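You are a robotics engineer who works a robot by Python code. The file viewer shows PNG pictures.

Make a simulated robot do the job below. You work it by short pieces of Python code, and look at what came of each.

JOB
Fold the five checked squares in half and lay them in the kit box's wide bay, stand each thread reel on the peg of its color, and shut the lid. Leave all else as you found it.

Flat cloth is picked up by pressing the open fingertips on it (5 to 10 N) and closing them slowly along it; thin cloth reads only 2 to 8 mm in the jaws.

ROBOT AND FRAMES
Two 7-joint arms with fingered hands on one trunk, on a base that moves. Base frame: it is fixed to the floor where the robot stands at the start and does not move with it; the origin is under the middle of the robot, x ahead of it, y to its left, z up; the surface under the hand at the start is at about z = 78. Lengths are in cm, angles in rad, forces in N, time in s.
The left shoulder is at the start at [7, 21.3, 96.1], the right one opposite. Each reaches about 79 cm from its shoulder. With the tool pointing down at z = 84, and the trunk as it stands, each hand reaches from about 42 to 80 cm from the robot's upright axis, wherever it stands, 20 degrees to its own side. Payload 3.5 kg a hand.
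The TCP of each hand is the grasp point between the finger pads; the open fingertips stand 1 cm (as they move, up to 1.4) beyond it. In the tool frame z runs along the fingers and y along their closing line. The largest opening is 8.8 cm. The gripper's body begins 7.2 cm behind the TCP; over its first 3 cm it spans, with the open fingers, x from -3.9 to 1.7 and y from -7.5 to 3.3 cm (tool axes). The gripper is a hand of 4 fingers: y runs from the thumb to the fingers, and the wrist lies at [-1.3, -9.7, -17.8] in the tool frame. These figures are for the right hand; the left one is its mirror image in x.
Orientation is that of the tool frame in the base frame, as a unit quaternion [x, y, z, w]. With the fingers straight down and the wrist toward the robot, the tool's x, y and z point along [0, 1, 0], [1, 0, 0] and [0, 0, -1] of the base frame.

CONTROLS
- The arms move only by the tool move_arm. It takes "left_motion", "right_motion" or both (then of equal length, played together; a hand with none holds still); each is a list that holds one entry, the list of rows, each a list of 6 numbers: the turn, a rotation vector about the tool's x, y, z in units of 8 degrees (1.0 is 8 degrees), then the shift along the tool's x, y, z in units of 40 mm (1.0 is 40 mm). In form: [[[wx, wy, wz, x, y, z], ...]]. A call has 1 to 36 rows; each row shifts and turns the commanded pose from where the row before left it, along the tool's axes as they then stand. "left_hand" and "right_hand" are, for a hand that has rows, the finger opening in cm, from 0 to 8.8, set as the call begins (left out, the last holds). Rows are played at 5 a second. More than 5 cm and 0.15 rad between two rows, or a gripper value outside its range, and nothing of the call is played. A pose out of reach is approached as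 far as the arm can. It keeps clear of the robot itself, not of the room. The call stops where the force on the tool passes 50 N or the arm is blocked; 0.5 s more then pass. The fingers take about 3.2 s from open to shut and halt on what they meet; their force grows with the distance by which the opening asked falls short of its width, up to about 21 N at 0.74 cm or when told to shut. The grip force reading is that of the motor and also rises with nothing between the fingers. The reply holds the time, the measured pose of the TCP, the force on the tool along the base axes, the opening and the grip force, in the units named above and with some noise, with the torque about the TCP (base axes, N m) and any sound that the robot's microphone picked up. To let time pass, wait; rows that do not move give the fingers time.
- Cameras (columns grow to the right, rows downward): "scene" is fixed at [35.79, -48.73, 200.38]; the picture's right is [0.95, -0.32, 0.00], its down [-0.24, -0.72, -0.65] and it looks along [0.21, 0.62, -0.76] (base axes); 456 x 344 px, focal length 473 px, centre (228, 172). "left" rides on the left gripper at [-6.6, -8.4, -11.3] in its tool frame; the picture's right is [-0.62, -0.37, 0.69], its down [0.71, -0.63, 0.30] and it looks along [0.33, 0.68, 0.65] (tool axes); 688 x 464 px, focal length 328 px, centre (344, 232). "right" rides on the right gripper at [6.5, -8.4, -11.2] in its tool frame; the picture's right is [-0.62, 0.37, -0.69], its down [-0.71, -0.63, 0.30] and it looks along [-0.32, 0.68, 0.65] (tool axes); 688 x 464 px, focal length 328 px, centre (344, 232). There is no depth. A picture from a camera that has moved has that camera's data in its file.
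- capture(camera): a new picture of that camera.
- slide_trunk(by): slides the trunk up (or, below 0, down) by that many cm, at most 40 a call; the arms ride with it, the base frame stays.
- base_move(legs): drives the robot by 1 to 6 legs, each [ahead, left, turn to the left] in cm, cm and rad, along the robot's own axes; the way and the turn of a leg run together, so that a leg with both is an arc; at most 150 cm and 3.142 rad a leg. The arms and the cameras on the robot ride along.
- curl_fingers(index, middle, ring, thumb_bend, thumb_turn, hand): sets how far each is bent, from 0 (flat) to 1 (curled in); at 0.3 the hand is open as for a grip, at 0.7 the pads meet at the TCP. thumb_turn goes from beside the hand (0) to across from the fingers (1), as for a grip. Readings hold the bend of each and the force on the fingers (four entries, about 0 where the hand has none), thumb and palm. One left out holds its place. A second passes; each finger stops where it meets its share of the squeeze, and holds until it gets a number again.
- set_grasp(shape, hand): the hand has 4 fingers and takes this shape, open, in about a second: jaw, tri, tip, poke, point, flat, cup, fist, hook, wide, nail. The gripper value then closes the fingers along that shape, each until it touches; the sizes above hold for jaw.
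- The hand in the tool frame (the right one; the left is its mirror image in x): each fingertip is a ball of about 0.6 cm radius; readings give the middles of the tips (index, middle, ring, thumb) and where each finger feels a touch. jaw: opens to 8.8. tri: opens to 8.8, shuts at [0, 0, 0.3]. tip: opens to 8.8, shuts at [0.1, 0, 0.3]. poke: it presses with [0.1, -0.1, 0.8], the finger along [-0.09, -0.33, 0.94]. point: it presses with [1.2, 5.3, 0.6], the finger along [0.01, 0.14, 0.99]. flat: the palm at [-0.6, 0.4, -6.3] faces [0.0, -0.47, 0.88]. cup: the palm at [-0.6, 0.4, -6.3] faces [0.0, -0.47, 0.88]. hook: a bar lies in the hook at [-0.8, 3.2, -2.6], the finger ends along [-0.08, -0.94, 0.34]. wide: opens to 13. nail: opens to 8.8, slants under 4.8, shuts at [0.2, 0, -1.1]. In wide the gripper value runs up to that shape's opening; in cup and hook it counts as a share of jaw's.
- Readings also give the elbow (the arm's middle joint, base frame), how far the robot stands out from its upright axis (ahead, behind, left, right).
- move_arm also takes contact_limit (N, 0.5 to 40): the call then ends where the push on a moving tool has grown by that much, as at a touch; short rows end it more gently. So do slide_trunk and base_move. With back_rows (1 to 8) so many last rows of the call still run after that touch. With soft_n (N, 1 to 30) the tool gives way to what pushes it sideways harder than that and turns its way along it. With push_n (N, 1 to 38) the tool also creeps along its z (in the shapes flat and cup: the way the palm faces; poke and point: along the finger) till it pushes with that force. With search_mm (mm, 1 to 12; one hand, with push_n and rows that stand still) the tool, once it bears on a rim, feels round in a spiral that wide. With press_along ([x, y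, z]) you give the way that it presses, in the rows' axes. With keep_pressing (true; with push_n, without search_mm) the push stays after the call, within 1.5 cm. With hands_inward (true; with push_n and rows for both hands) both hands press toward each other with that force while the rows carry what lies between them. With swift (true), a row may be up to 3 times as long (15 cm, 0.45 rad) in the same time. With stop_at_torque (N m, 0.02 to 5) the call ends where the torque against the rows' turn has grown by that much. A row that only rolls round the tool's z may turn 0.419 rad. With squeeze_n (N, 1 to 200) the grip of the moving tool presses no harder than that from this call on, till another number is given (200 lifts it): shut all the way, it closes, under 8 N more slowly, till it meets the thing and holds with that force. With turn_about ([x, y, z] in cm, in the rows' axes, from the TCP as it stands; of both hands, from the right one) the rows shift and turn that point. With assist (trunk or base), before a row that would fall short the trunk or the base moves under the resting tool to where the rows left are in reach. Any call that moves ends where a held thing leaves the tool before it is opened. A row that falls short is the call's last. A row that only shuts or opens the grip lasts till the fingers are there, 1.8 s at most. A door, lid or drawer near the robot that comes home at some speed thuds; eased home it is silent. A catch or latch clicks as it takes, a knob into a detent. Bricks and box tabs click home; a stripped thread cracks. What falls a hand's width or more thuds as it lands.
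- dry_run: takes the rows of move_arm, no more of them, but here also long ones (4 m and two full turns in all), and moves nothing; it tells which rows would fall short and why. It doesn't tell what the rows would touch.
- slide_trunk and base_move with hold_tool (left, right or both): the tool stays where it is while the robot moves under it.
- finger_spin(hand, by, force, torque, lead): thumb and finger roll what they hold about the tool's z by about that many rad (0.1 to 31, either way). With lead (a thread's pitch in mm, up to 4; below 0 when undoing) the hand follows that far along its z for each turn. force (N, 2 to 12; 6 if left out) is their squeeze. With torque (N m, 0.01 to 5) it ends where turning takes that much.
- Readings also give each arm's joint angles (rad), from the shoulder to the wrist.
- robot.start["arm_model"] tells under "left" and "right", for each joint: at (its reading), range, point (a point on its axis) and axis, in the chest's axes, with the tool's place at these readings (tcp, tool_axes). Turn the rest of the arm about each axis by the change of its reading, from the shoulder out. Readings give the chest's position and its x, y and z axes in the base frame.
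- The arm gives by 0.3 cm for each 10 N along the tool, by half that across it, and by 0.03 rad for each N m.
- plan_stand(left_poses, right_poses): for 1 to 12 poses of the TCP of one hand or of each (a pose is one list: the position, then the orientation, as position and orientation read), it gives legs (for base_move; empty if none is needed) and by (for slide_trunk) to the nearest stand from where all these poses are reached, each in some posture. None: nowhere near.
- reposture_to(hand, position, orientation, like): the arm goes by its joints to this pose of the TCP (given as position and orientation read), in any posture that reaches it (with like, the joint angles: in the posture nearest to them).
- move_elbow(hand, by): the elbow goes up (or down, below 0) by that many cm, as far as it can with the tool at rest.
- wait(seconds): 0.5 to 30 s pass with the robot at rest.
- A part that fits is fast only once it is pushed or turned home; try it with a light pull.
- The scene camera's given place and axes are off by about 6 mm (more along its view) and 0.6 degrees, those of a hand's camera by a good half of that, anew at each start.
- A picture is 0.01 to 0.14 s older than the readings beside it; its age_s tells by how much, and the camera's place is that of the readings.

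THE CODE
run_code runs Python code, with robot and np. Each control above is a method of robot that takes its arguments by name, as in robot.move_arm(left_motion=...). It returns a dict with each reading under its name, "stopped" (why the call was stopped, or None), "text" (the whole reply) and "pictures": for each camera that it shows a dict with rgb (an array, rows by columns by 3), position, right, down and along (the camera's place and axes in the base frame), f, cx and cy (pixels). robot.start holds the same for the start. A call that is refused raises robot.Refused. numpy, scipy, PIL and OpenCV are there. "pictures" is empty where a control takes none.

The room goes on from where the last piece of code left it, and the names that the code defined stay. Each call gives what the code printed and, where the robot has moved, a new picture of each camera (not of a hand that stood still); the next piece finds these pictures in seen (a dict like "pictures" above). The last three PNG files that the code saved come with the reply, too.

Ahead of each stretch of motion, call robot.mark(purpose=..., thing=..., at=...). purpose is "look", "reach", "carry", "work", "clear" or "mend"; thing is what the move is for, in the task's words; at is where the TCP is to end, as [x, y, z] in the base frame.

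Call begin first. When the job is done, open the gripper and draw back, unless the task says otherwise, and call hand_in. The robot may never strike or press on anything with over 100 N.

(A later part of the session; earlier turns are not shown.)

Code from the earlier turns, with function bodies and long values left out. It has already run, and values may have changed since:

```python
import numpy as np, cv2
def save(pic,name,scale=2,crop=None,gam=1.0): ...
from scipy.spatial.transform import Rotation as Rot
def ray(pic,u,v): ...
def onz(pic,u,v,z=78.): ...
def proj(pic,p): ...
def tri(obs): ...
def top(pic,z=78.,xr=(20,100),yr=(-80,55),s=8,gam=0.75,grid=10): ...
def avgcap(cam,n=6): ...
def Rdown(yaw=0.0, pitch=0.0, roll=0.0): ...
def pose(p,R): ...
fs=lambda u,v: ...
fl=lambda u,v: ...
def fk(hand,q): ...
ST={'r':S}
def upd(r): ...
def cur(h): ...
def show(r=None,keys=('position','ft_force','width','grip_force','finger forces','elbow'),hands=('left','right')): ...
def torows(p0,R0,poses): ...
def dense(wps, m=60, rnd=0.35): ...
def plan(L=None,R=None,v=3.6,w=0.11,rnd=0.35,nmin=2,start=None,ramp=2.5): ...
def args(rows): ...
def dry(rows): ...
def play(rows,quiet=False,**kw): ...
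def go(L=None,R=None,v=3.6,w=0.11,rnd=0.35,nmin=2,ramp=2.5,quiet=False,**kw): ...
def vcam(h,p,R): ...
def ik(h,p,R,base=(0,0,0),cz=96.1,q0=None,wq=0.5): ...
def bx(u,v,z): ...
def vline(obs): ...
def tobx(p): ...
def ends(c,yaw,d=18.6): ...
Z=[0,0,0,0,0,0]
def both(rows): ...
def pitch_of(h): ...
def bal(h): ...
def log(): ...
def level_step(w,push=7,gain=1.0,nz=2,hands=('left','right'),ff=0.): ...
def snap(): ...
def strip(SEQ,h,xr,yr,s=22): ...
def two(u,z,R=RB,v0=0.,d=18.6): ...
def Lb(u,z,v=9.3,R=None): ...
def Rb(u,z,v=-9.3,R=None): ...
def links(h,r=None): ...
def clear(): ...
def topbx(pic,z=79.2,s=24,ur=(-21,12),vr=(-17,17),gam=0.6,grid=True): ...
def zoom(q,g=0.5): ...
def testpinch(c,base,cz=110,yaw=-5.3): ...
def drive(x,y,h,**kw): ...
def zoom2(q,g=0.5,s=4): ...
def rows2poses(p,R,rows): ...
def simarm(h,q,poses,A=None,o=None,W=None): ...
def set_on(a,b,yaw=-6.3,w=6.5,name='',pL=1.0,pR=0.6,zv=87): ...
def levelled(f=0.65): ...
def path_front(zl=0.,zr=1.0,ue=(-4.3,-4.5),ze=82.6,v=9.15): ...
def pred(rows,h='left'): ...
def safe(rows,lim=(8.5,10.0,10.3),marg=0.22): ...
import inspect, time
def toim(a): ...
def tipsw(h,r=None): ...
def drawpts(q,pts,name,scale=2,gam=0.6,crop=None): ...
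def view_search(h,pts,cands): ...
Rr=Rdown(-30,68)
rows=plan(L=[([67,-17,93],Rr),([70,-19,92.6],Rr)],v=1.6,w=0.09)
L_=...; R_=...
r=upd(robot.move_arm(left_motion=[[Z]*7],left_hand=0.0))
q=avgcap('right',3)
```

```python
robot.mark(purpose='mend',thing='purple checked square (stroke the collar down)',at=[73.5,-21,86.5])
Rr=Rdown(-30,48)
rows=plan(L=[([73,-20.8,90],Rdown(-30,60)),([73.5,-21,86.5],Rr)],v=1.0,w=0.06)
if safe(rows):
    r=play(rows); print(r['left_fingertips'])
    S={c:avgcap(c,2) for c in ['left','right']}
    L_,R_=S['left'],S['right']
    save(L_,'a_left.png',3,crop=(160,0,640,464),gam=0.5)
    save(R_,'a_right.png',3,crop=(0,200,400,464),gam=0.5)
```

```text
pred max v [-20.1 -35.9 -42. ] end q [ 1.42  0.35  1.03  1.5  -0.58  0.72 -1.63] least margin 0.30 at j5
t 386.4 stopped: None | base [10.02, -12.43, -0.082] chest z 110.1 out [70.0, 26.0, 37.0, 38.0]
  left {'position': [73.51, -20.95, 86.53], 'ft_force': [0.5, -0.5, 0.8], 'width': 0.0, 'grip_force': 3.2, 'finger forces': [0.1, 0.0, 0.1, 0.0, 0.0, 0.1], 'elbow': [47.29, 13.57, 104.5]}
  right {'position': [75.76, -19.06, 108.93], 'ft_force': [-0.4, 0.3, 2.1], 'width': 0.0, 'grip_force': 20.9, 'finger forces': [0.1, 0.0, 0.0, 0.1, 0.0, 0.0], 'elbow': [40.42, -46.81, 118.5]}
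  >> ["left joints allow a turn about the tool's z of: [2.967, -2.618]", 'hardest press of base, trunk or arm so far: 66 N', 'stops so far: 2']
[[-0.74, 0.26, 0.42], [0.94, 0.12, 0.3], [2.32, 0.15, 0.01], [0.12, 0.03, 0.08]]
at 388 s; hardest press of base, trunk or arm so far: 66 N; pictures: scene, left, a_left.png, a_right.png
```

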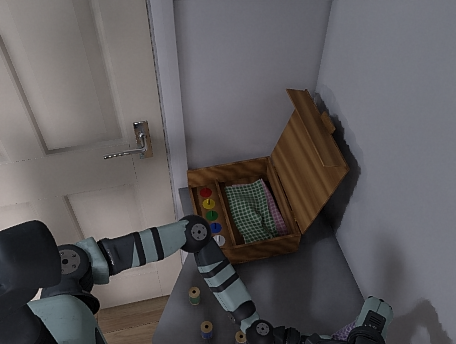

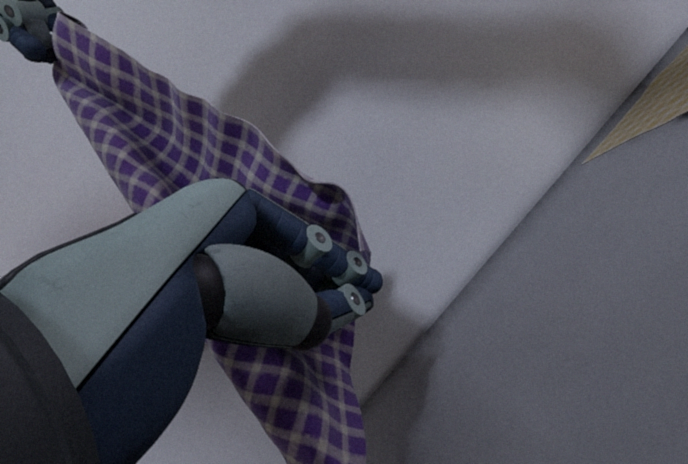

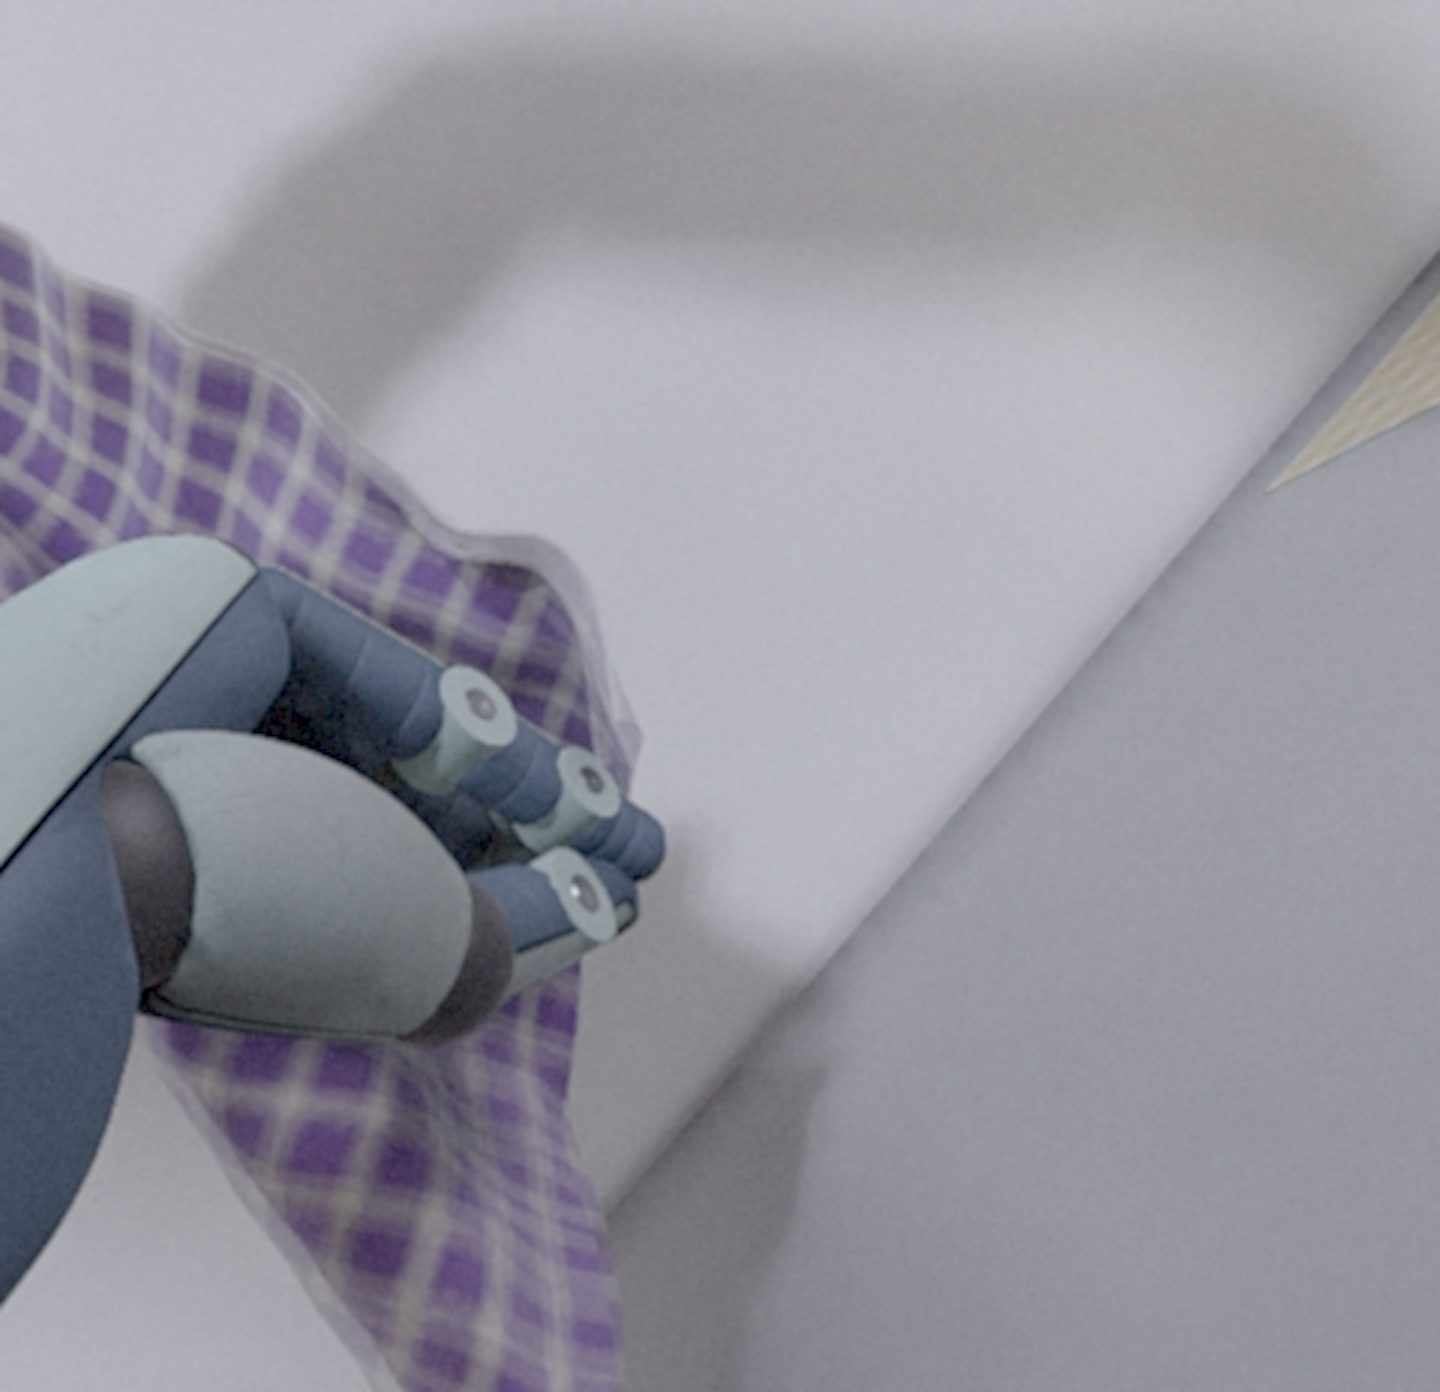

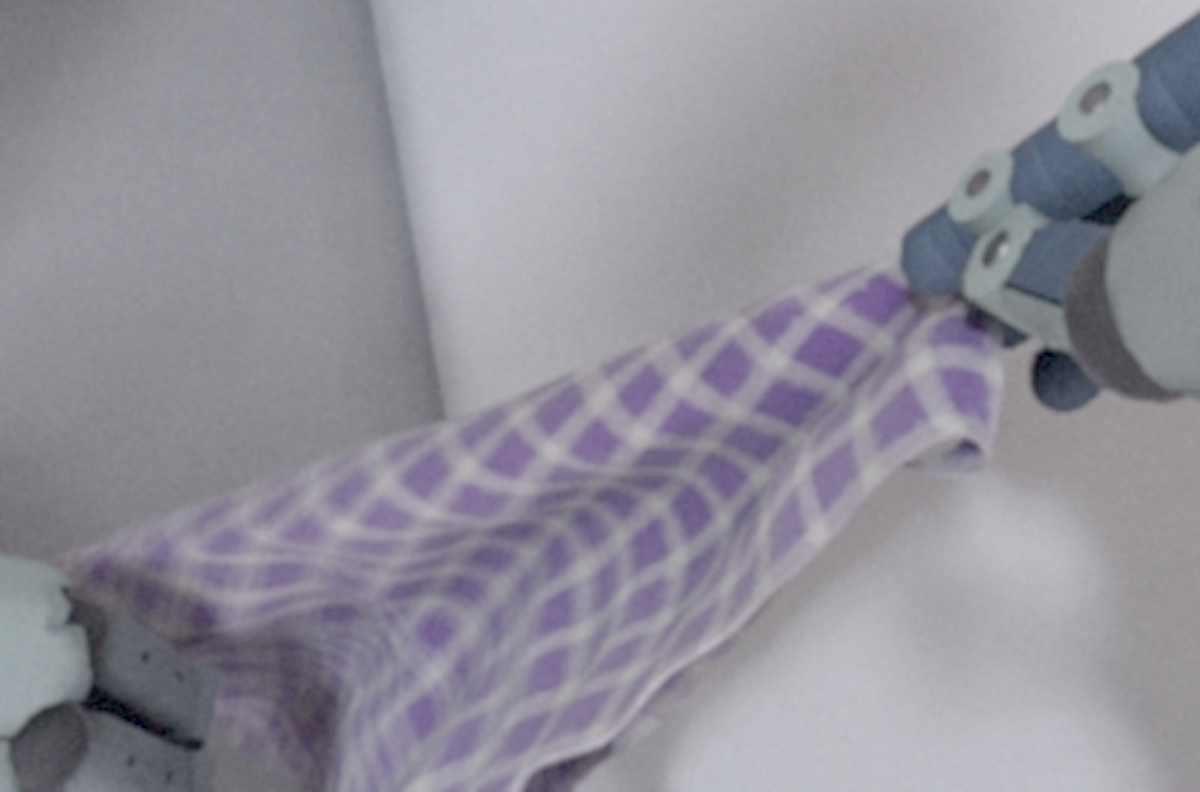

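```python
robot.mark(purpose='mend',thing='purple checked square (draw back from it)',at=[65,-10,91])
rows=plan(L=[([68,-17,88],Rdown(-32,42)),([65,-9,91],Rdown(-35,32))],v=1.8,w=0.08)
if safe(rows):
    r=play(rows,left_hand=4.0); print(r['left_fingertips'])
    time.sleep(3.5)
    S={c:avgcap(c,3) for c in ['left','right']}
    L_,R_=S['left'],S['right']
    save(L_,'a_left.png',3,crop=(200,0,688,400),gam=0.5)
    save(R_,'a_right.png',3,crop=(0,200,400,464),gam=0.5)
```

```text
pred max v [ -7.  -24.8 -31. ] end q [ 1.78  0.87  1.    2.1  -0.02  0.64 -1.4 ] least margin 0.41 at j4
t 391.5 stopped: None | base [10.02, -12.43, -0.082] chest z 110.66 out [70.0, 26.0, 50.0, 38.0]
  left {'position': [64.93, -8.98, 90.98], 'ft_force': [0.6, -0.6, 0.4], 'width': 4.06, 'grip_force': 0.1, 'finger forces': [0.0, 0.0, 0.0, 0.0, 0.1, 0.0], 'elbow': [41.11, 27.6, 112.5]}
  right {'position': [75.76, -18.99, 108.93], 'ft_force': [-0.6, 0.0, 2.1], 'width': 0.0, 'grip_force': 20.7, 'finger forces': [0.0, 0.1, 0.0, 0.0, 0.0, 0.1], 'elbow': [40.49, -46.88, 118.81]}
  >> ["left joints allow a turn about the tool's z of: [2.967, -0.349]", 'hardest press of base, trunk or arm so far: 66 N', 'stops so far: 2']
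[[-0.39, 2.61, 0.35], [1.05, 2.57, 0.31], [2.29, 2.55, -0.04], [0.08, -2.68, 0.23]]
at 392 s; hardest press of base, trunk or arm so far: 66 N; pictures: scene, left, a_left.png, a_right.png
```

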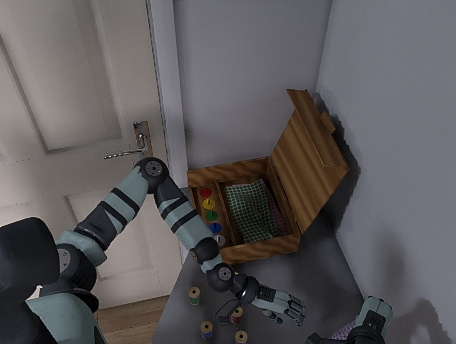

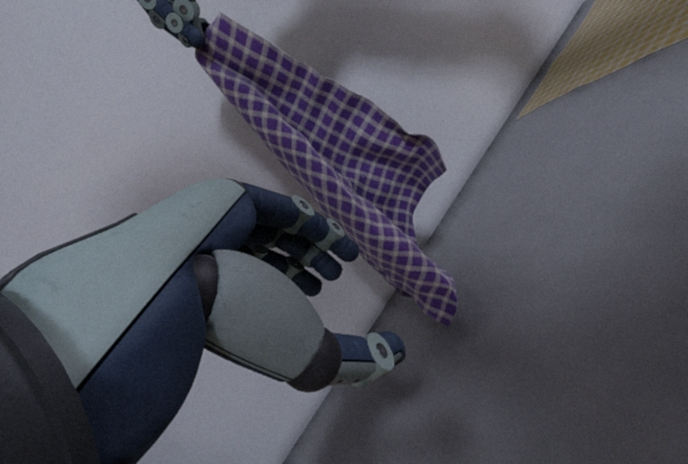

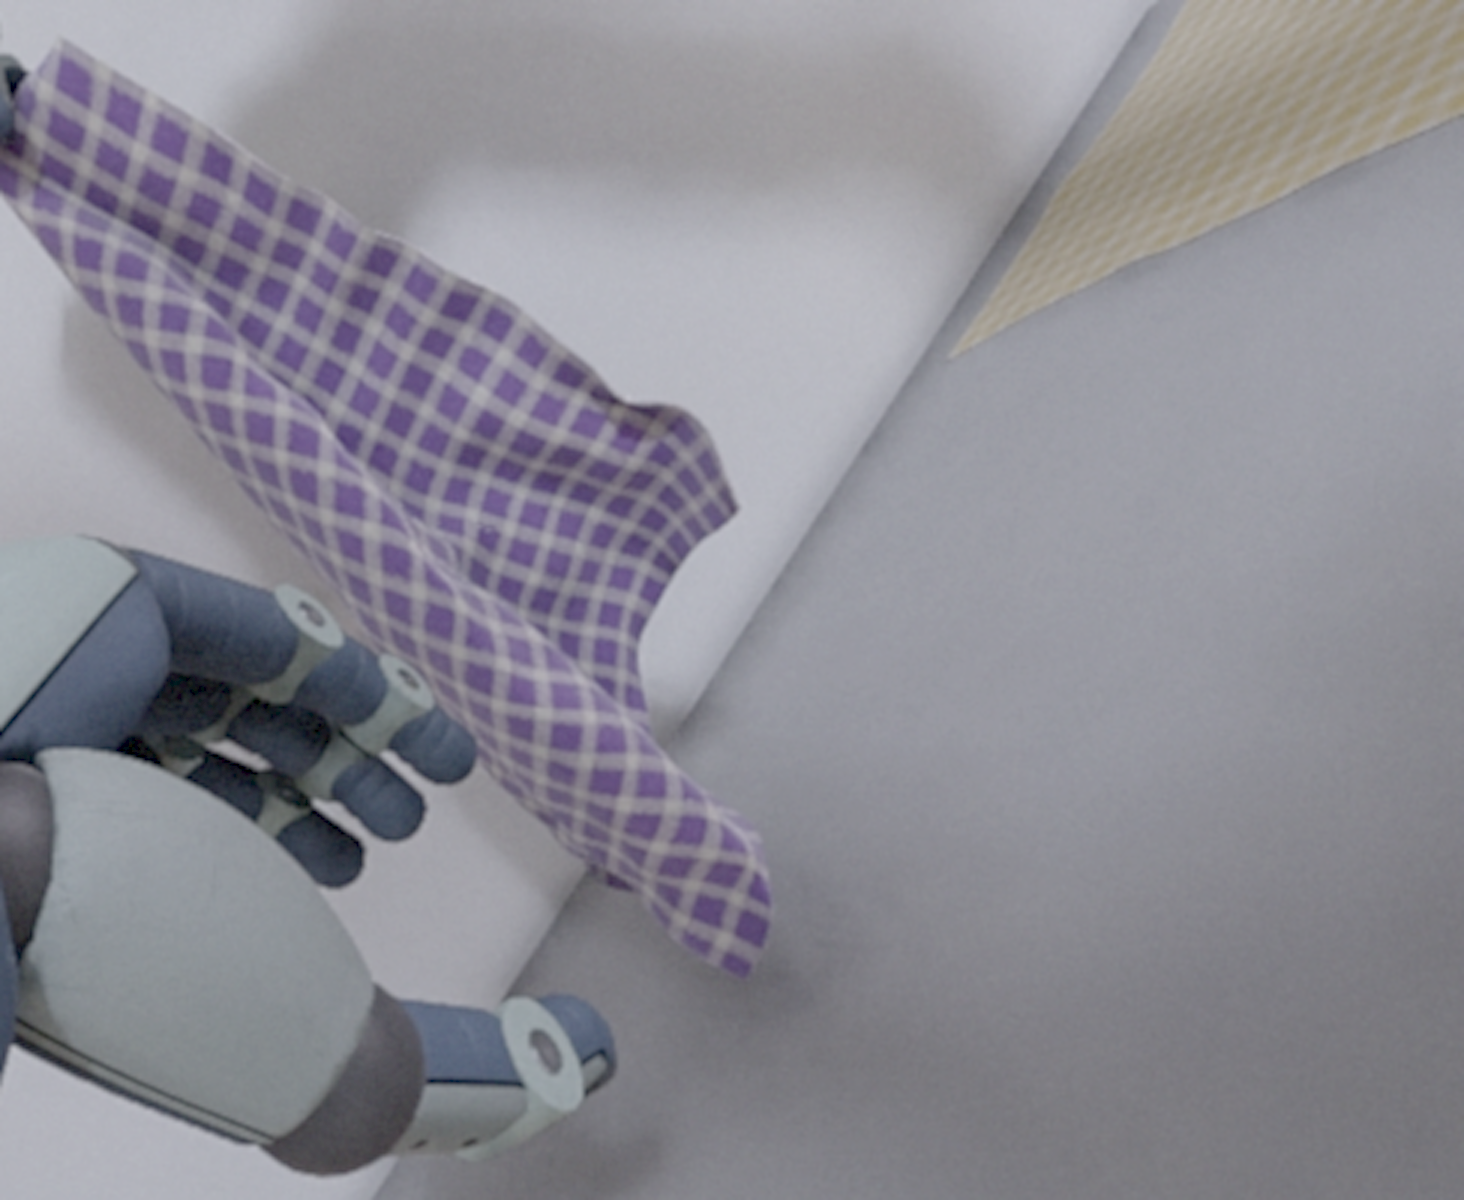

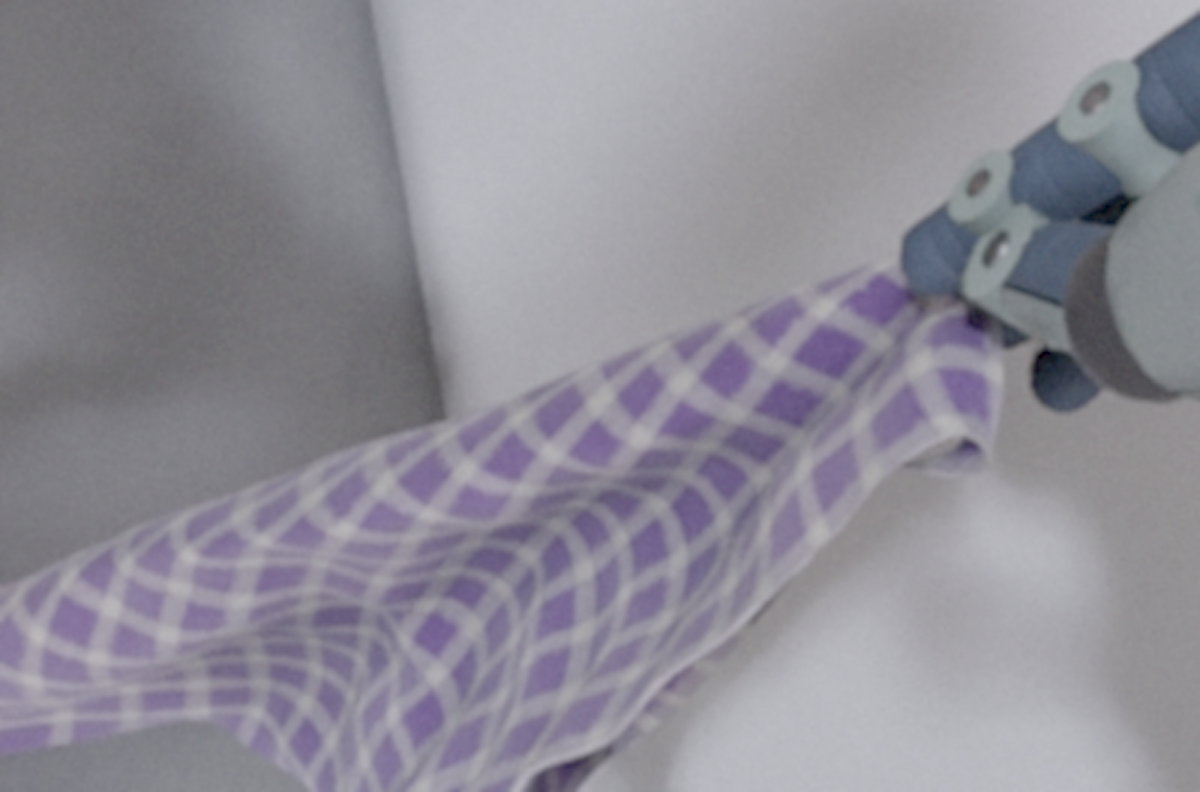

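```python
robot.mark(purpose='mend',thing='purple checked square (spread it flat)',at=[77,-33.5,110])
rows=plan(R=[([77,-33.5,110],Rdown(30,28))],L=[([66,-7,93],Rdown(-38,28))],v=1.6,w=0.08)
if safe(rows):
    r=play(rows)
    time.sleep(3.5)
    S2={c:avgcap(c,3) for c in ['left','right']}
    save(S2['left'],'a_left.png',4,crop=(260,0,600,320),gam=0.5)
    save(S2['right'],'a_right.png',3,crop=(0,200,400,464),gam=0.5)
```

```text
pred max v [ -5.9 -23.  -28.6] end q [ 1.85  0.92  1.06  2.05  0.17  0.45 -1.32] least margin 0.41 at j4
t 395.2 stopped: None | base [10.02, -12.43, -0.082] chest z 110.7 out [72.0, 26.0, 51.0, 45.0]
  left {'position': [66.06, -6.96, 93.05], 'ft_force': [0.5, -0.5, 0.7], 'width': 4.06, 'grip_force': 0.1, 'finger forces': [0.0, 0.0, 0.1, 0.1, 0.0, 0.0], 'elbow': [39.89, 28.4, 115.08]}
  right {'position': [76.95, -33.41, 110.0], 'ft_force': [-0.1, 0.6, 1.6], 'width': 0.0, 'grip_force': 20.8, 'finger forces': [0.1, 0.0, 0.0, 0.0, 0.0, 0.0], 'elbow': [36.41, -53.2, 118.32]}
  >> ["left joints allow a turn about the tool's z of: [2.967, -0.524]", "right joints allow a turn about the tool's z of: [1.745, -0.873]", 'hardest press of base, trunk or arm so far: 66 N', 'stops so far: 2']
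at 398 s; hardest press of base, trunk or arm so far: 66 N; pictures: scene, right, left, a_left.png, a_right.png
```

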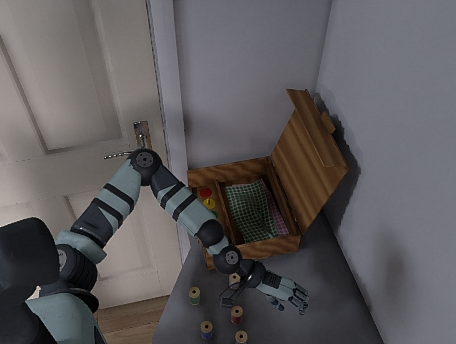

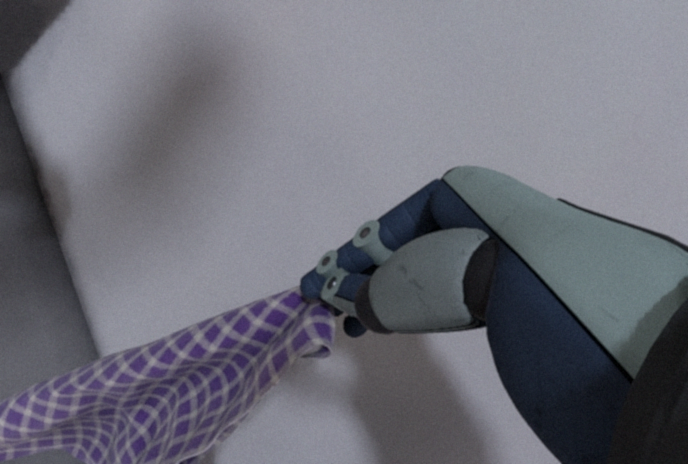

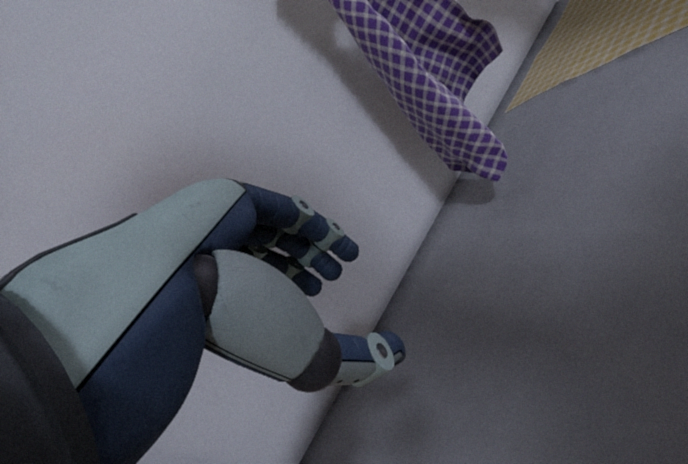

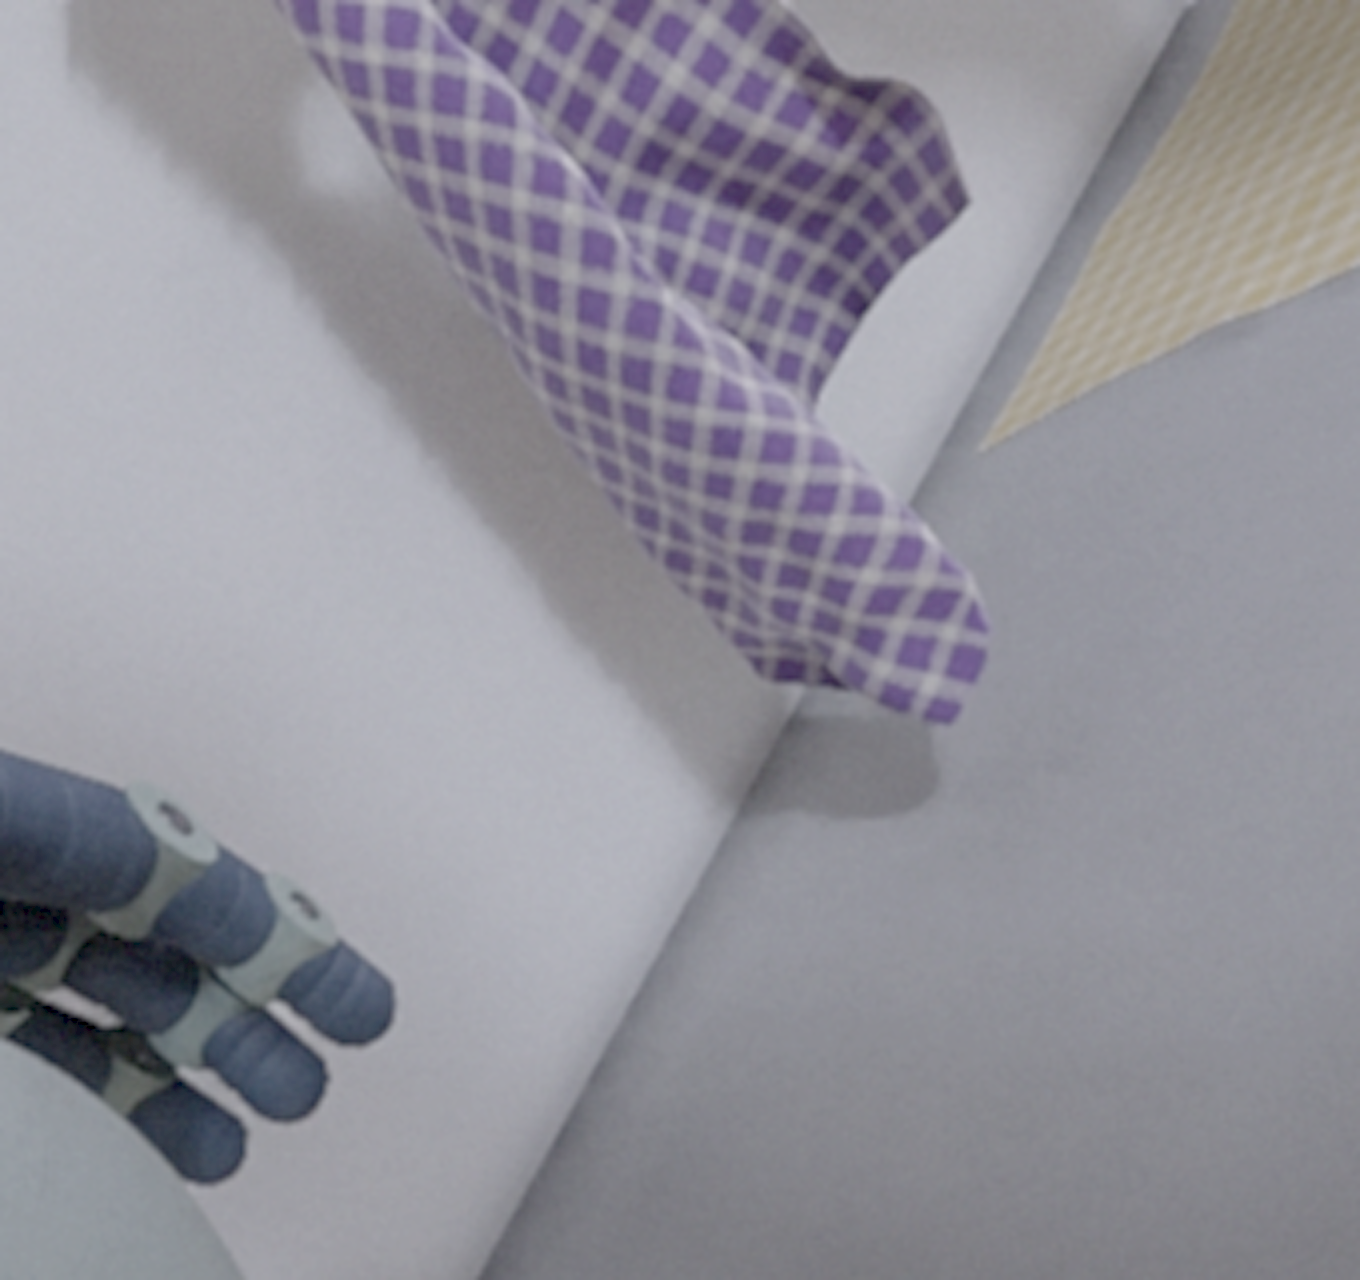

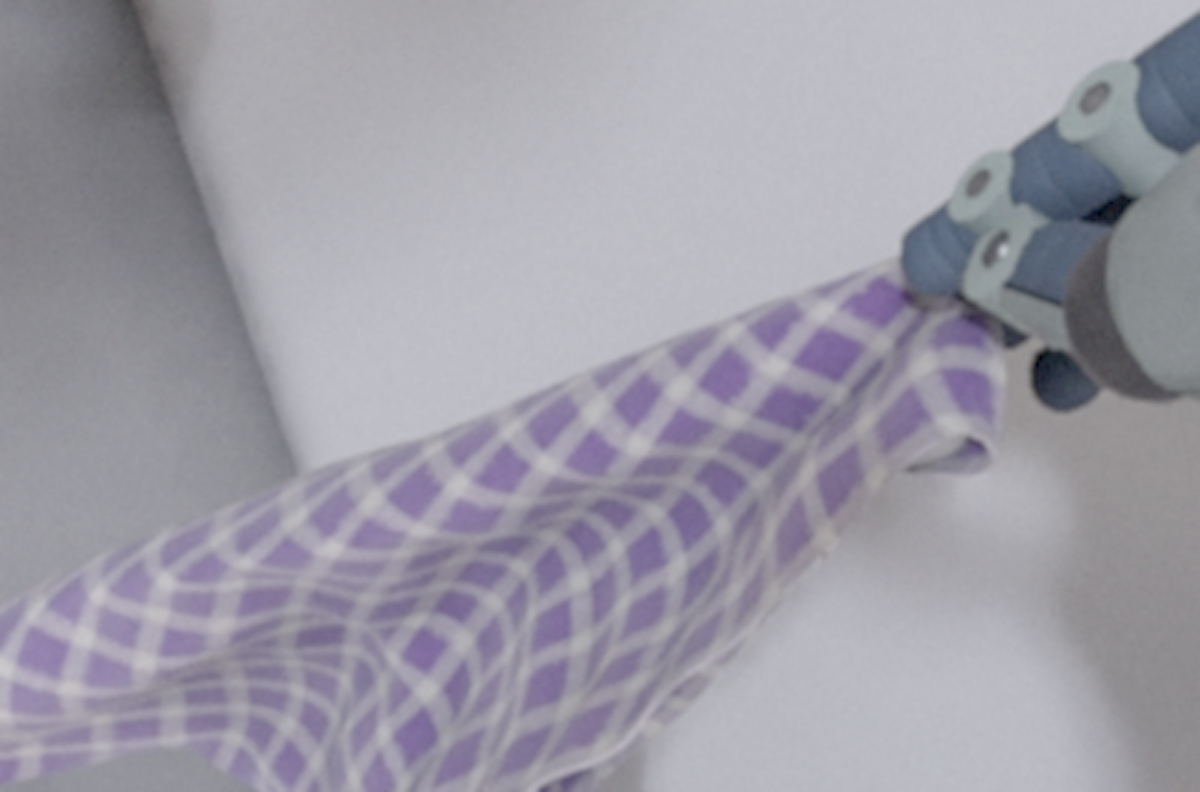

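```python
def rel(pic,p,yaw):
    Rz=Rot.from_euler('z',-yaw,degrees=True).as_matrix(); q=dict(pic)
    q['position']=Rz@(np.array(pic['position'])-np.array(p))
    for k in ('right','down','along'): q[k]=Rz@np.array(pic[k])
    return q
a=rel(L_,(75.76,-18.99,108.93),10); b=rel(S2['left'],(76.95,-33.41,110.0),0)
print('B',tri([(a,446,170),(b,502.3,50.5)]))
print('C',tri([(a,450,325.5),(b,498,180)]))
print(np.round(a['position'],1),np.round(b['position'],1))
```

```text
B (array([ -3.1 ,  -3.33, -21.69]), array([0., 0.]))
C (array([ -0.75,   6.75, -29.17]), array([0.04, 0.04]))
[-22.7  16.3 -13. ] [-24.8  29.  -11. ]
at 398 s; hardest press of base, trunk or arm so far: 66 N; pictures: none, as the robot has not moved
```

```python
e=np.array([np.cos(np.radians(128)),np.sin(np.radians(128)),0]); p0=np.array([77,-33.5,0.])
P_=lambda s,z: p0+e*s+np.array([0,0,z])
robot.mark(purpose='mend',thing='purple checked square (spread it flat)',at=[float(x) for x in P_(29,81)])
rows=plan(R=[(P_(3,106.5),Rdown(30,26)),(P_(8,101.5),Rdown(30,22)),(P_(16,94),Rdown(30,15))],L=[([66,-4,94],Rdown(-40,24)),([66,-1,95],Rdown(-42,20)),([67,3,96],Rdown(-45,15))],v=1.6,w=0.08)
if safe(rows):
    r=play(rows)
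    S2={c:avgcap(c,3) for c in ['left','right']}
    save(S2['left'],'a_left.png',4,crop=(340,0,688,320),gam=0.5)
    save(S2['right'],'a_right.png',2,gam=0.5)
```

```text
pred max v [ -3.5 -15.7 -18.8] end q [ 2.09  1.05  1.03  1.85  0.51 -0.09 -1.37] least margin 0.47 at j4
t 402.1 stopped: None | base [10.02, -12.43, -0.082] chest z 110.63 out [61.0, 26.0, 53.0, 43.0]
  left {'position': [67.05, 2.93, 95.96], 'ft_force': [0.3, -0.3, 0.3], 'width': 4.06, 'grip_force': 0.1, 'finger forces': [0.0, 0.0, 0.0, 0.0, 0.0, 0.0], 'elbow': [35.91, 31.2, 118.0]}
  right {'position': [67.19, -20.91, 94.0], 'ft_force': [-0.4, 0.2, 1.4], 'width': 0.0, 'grip_force': 21.5, 'finger forces': [0.0, 0.1, 0.0, 0.0, 0.1, 0.0], 'elbow': [38.99, -51.31, 113.91]}
  >> ["left joints allow a turn about the tool's z of: [3.316, -4.712]", "right joints allow a turn about the tool's z of: [1.92, -3.316]", 'hardest press of base, trunk or arm so far: 66 N', 'stops so far: 2']
at 402 s; hardest press of base, trunk or arm so far: 66 N; pictures: scene, right, left, a_left.png, a_right.png
```

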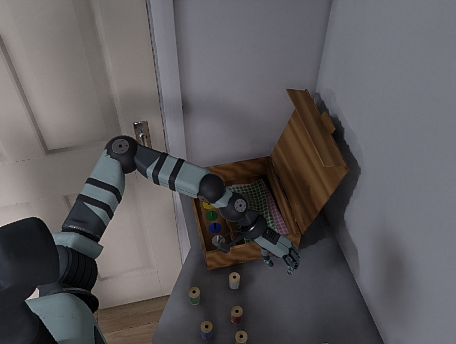

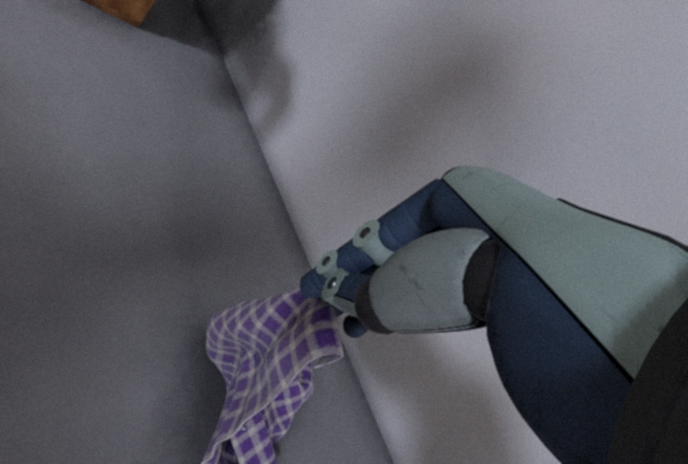

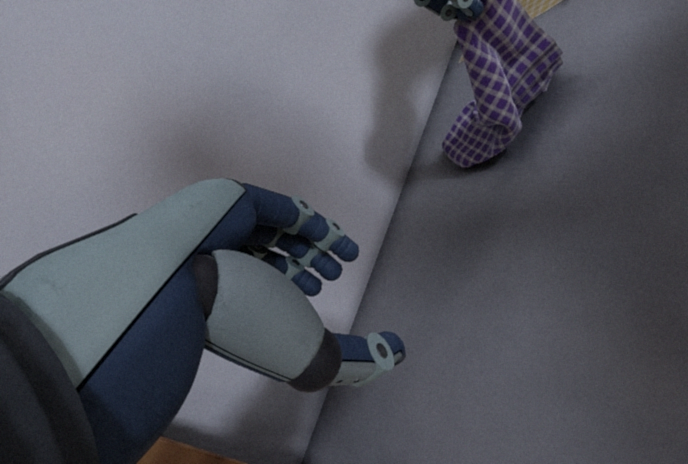

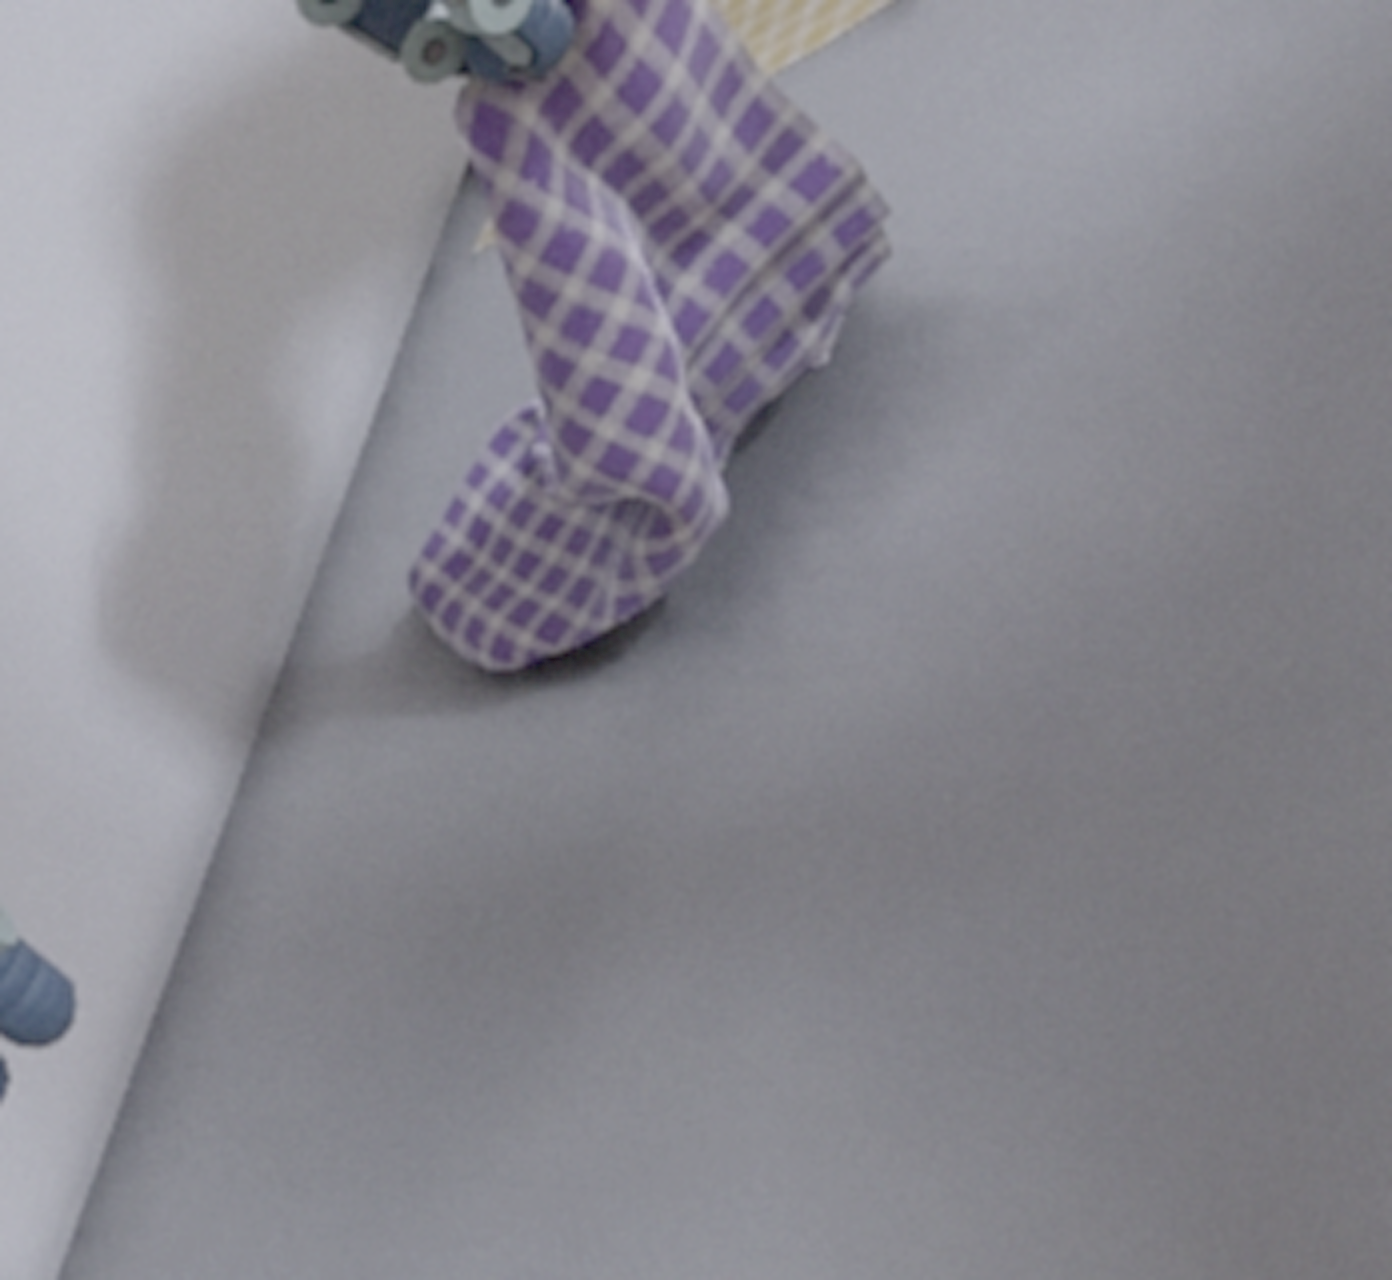

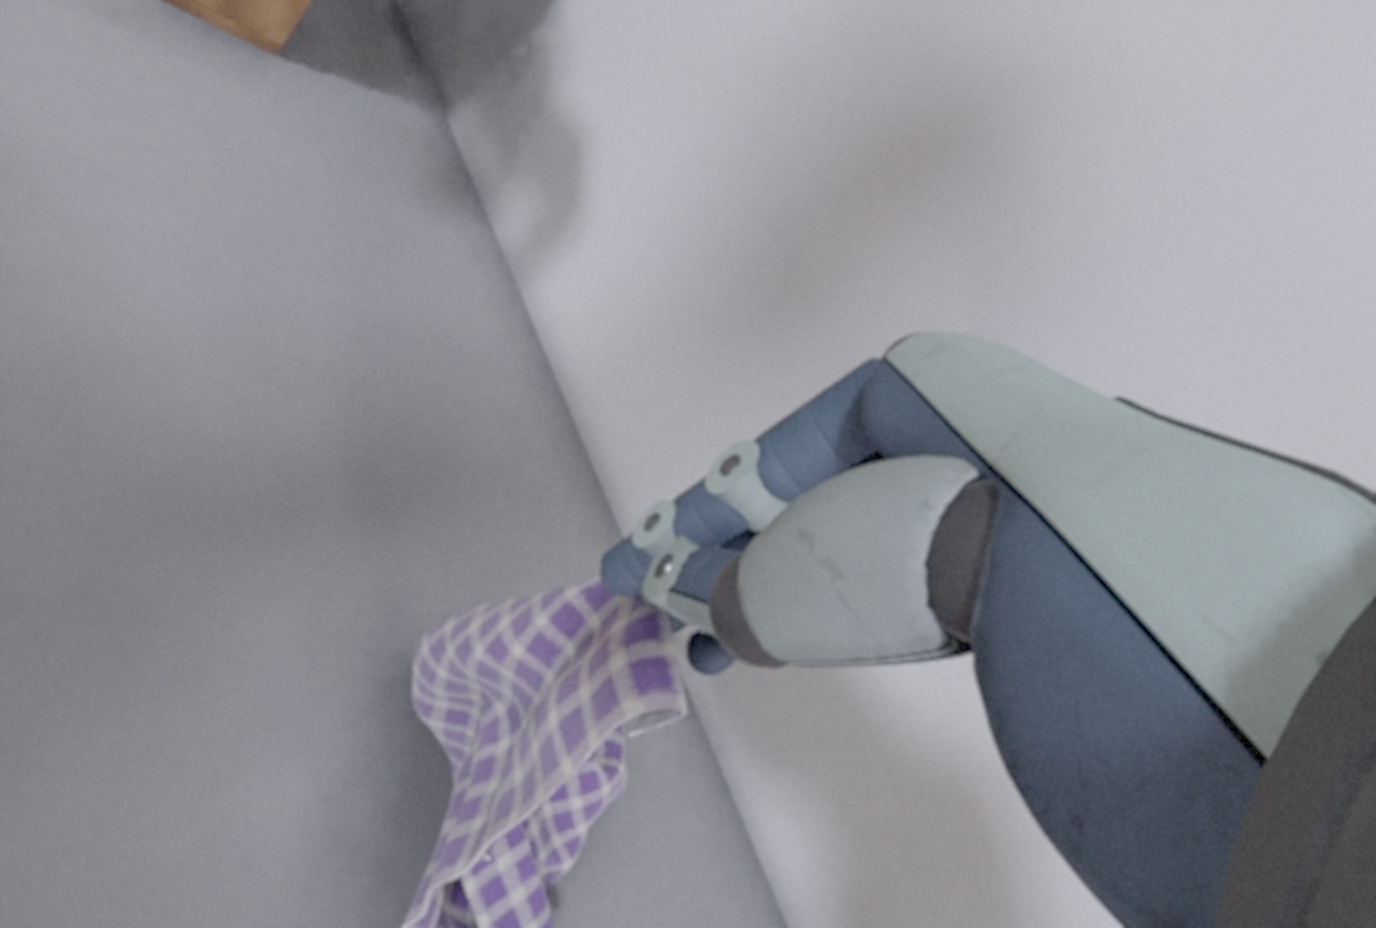

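```python
for y in (140,165,185):
    rows=plan(R=[([66,-22,94],Rdown(80,5)),([66,-22,94],Rdown(y,0))],v=2.4,w=0.13); d=robot.dry_run(**args(rows)); print(y,d['text'].split('\n')[0][:220])
print(ST['r']['trunk travel left (down, up)'], ST['r']['right_joint angles'], ST['r']['left_joint angles'])
```

```text
140 every row is in reach
165 right hand would fall short: row 17, 18, 19 (row 17: the arm is stretched; short by 0.1 cm and 0.122 rad; no clear posture reaches the last pose from here; it does with the base 10.0 cm ahead and 0.0 to the left; it does
185 right hand would fall short: row 16, 17, 18, 19, 20, 21 (row 16: the arm is stretched; short by 0.2 cm and 0.07 rad; no clear posture reaches the last pose from here; it does with the base 10.0 cm ahead and 0.0 to the le
[-67.0, 17.0] [1.707, 0.628, 1.492, 1.777, 0.742, 0.339, -1.138] [2.108, 1.049, 1.005, 1.861, 0.497, -0.096, -1.361]
at 402 s; hardest press of base, trunk or arm so far: 66 N; pictures: scene
```

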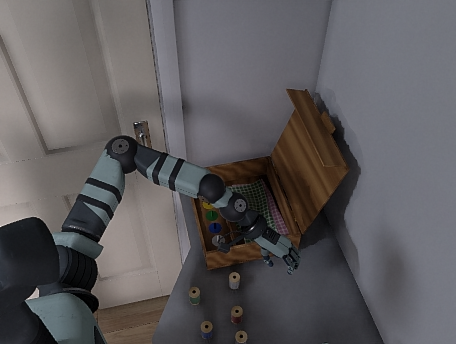

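```python
robot.mark(purpose='mend',thing='purple checked square (hang it with its side corners to the left)',at=[63,-24,110.5])
r=upd(robot.slide_trunk(by=16.5,hold_tool='left')); show(r)
for y in (165,155,145):
    rows=plan(R=[([65,-23,110.5],Rdown(80,5)),([63,-24,110.5],Rdown(y,0))],v=2.4,w=0.12); d=robot.dry_run(**args(rows)); print(y,d['text'].split('\n')[0][:120])
    if 'every row' in d['text']: break
r=play(rows)
time.sleep(3.5)
S={c:avgcap(c,3) for c in ['left','right']}
L_,R_=S['left'],S['right']
save(L_,'a_left.png',3,crop=(300,0,688,400),gam=0.5); save(R_,'a_right.png',2,gam=0.5)
```

```text
t 405.2 stopped: None | base [10.02, -12.43, -0.082] chest z 126.97 out [61.0, 26.0, 52.0, 43.0]
  left {'position': [67.04, 2.94, 95.91], 'ft_force': [0.3, -0.2, 0.2], 'width': 4.06, 'grip_force': 0.1, 'finger forces': [0.1, 0.0, 0.1, 0.0, 0.0, 0.0], 'elbow': [39.1, 29.79, 127.01]}
  right {'position': [67.23, -20.93, 110.47], 'ft_force': [-0.5, 0.1, 1.3], 'width': 0.0, 'grip_force': 21.1, 'finger forces': [0.0, 0.0, 0.1, 0.0, 0.0, 0.1], 'elbow': [38.9, -51.3, 130.4]}
  >> ['hardest press of base, trunk or arm so far: 66 N', 'stops so far: 2']
165 every row is in reach
t 411.3 stopped: None | base [10.02, -12.43, -0.082] chest z 127.1 out [69.0, 26.0, 52.0, 27.0]
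  left {'position': [67.03, 2.97, 95.96], 'ft_force': [0.3, -0.3, 0.3], 'width': 4.06, 'grip_force': 0.1, 'finger forces': [0.0, 0.1, 0.0, 0.1, 0.0, 0.0], 'elbow': [39.1, 29.78, 127.1]}
  right {'position': [62.96, -23.97, 110.49], 'ft_force': [-0.4, 0.2, 0.5], 'width': 0.0, 'grip_force': 3.2, 'finger forces': [0.1, 0.0, 0.0, 0.0, 0.0, 0.0], 'elbow': [43.8, -31.9, 133.81]}
  >> ["right joints allow a turn about the tool's z of: [4.189, -1.222]", 'hardest press of base, trunk or arm so far: 66 N', 'stops so far: 2']
at 412 s; hardest press of base, trunk or arm so far: 66 N; pictures: scene, right, a_left.png, a_right.png
```

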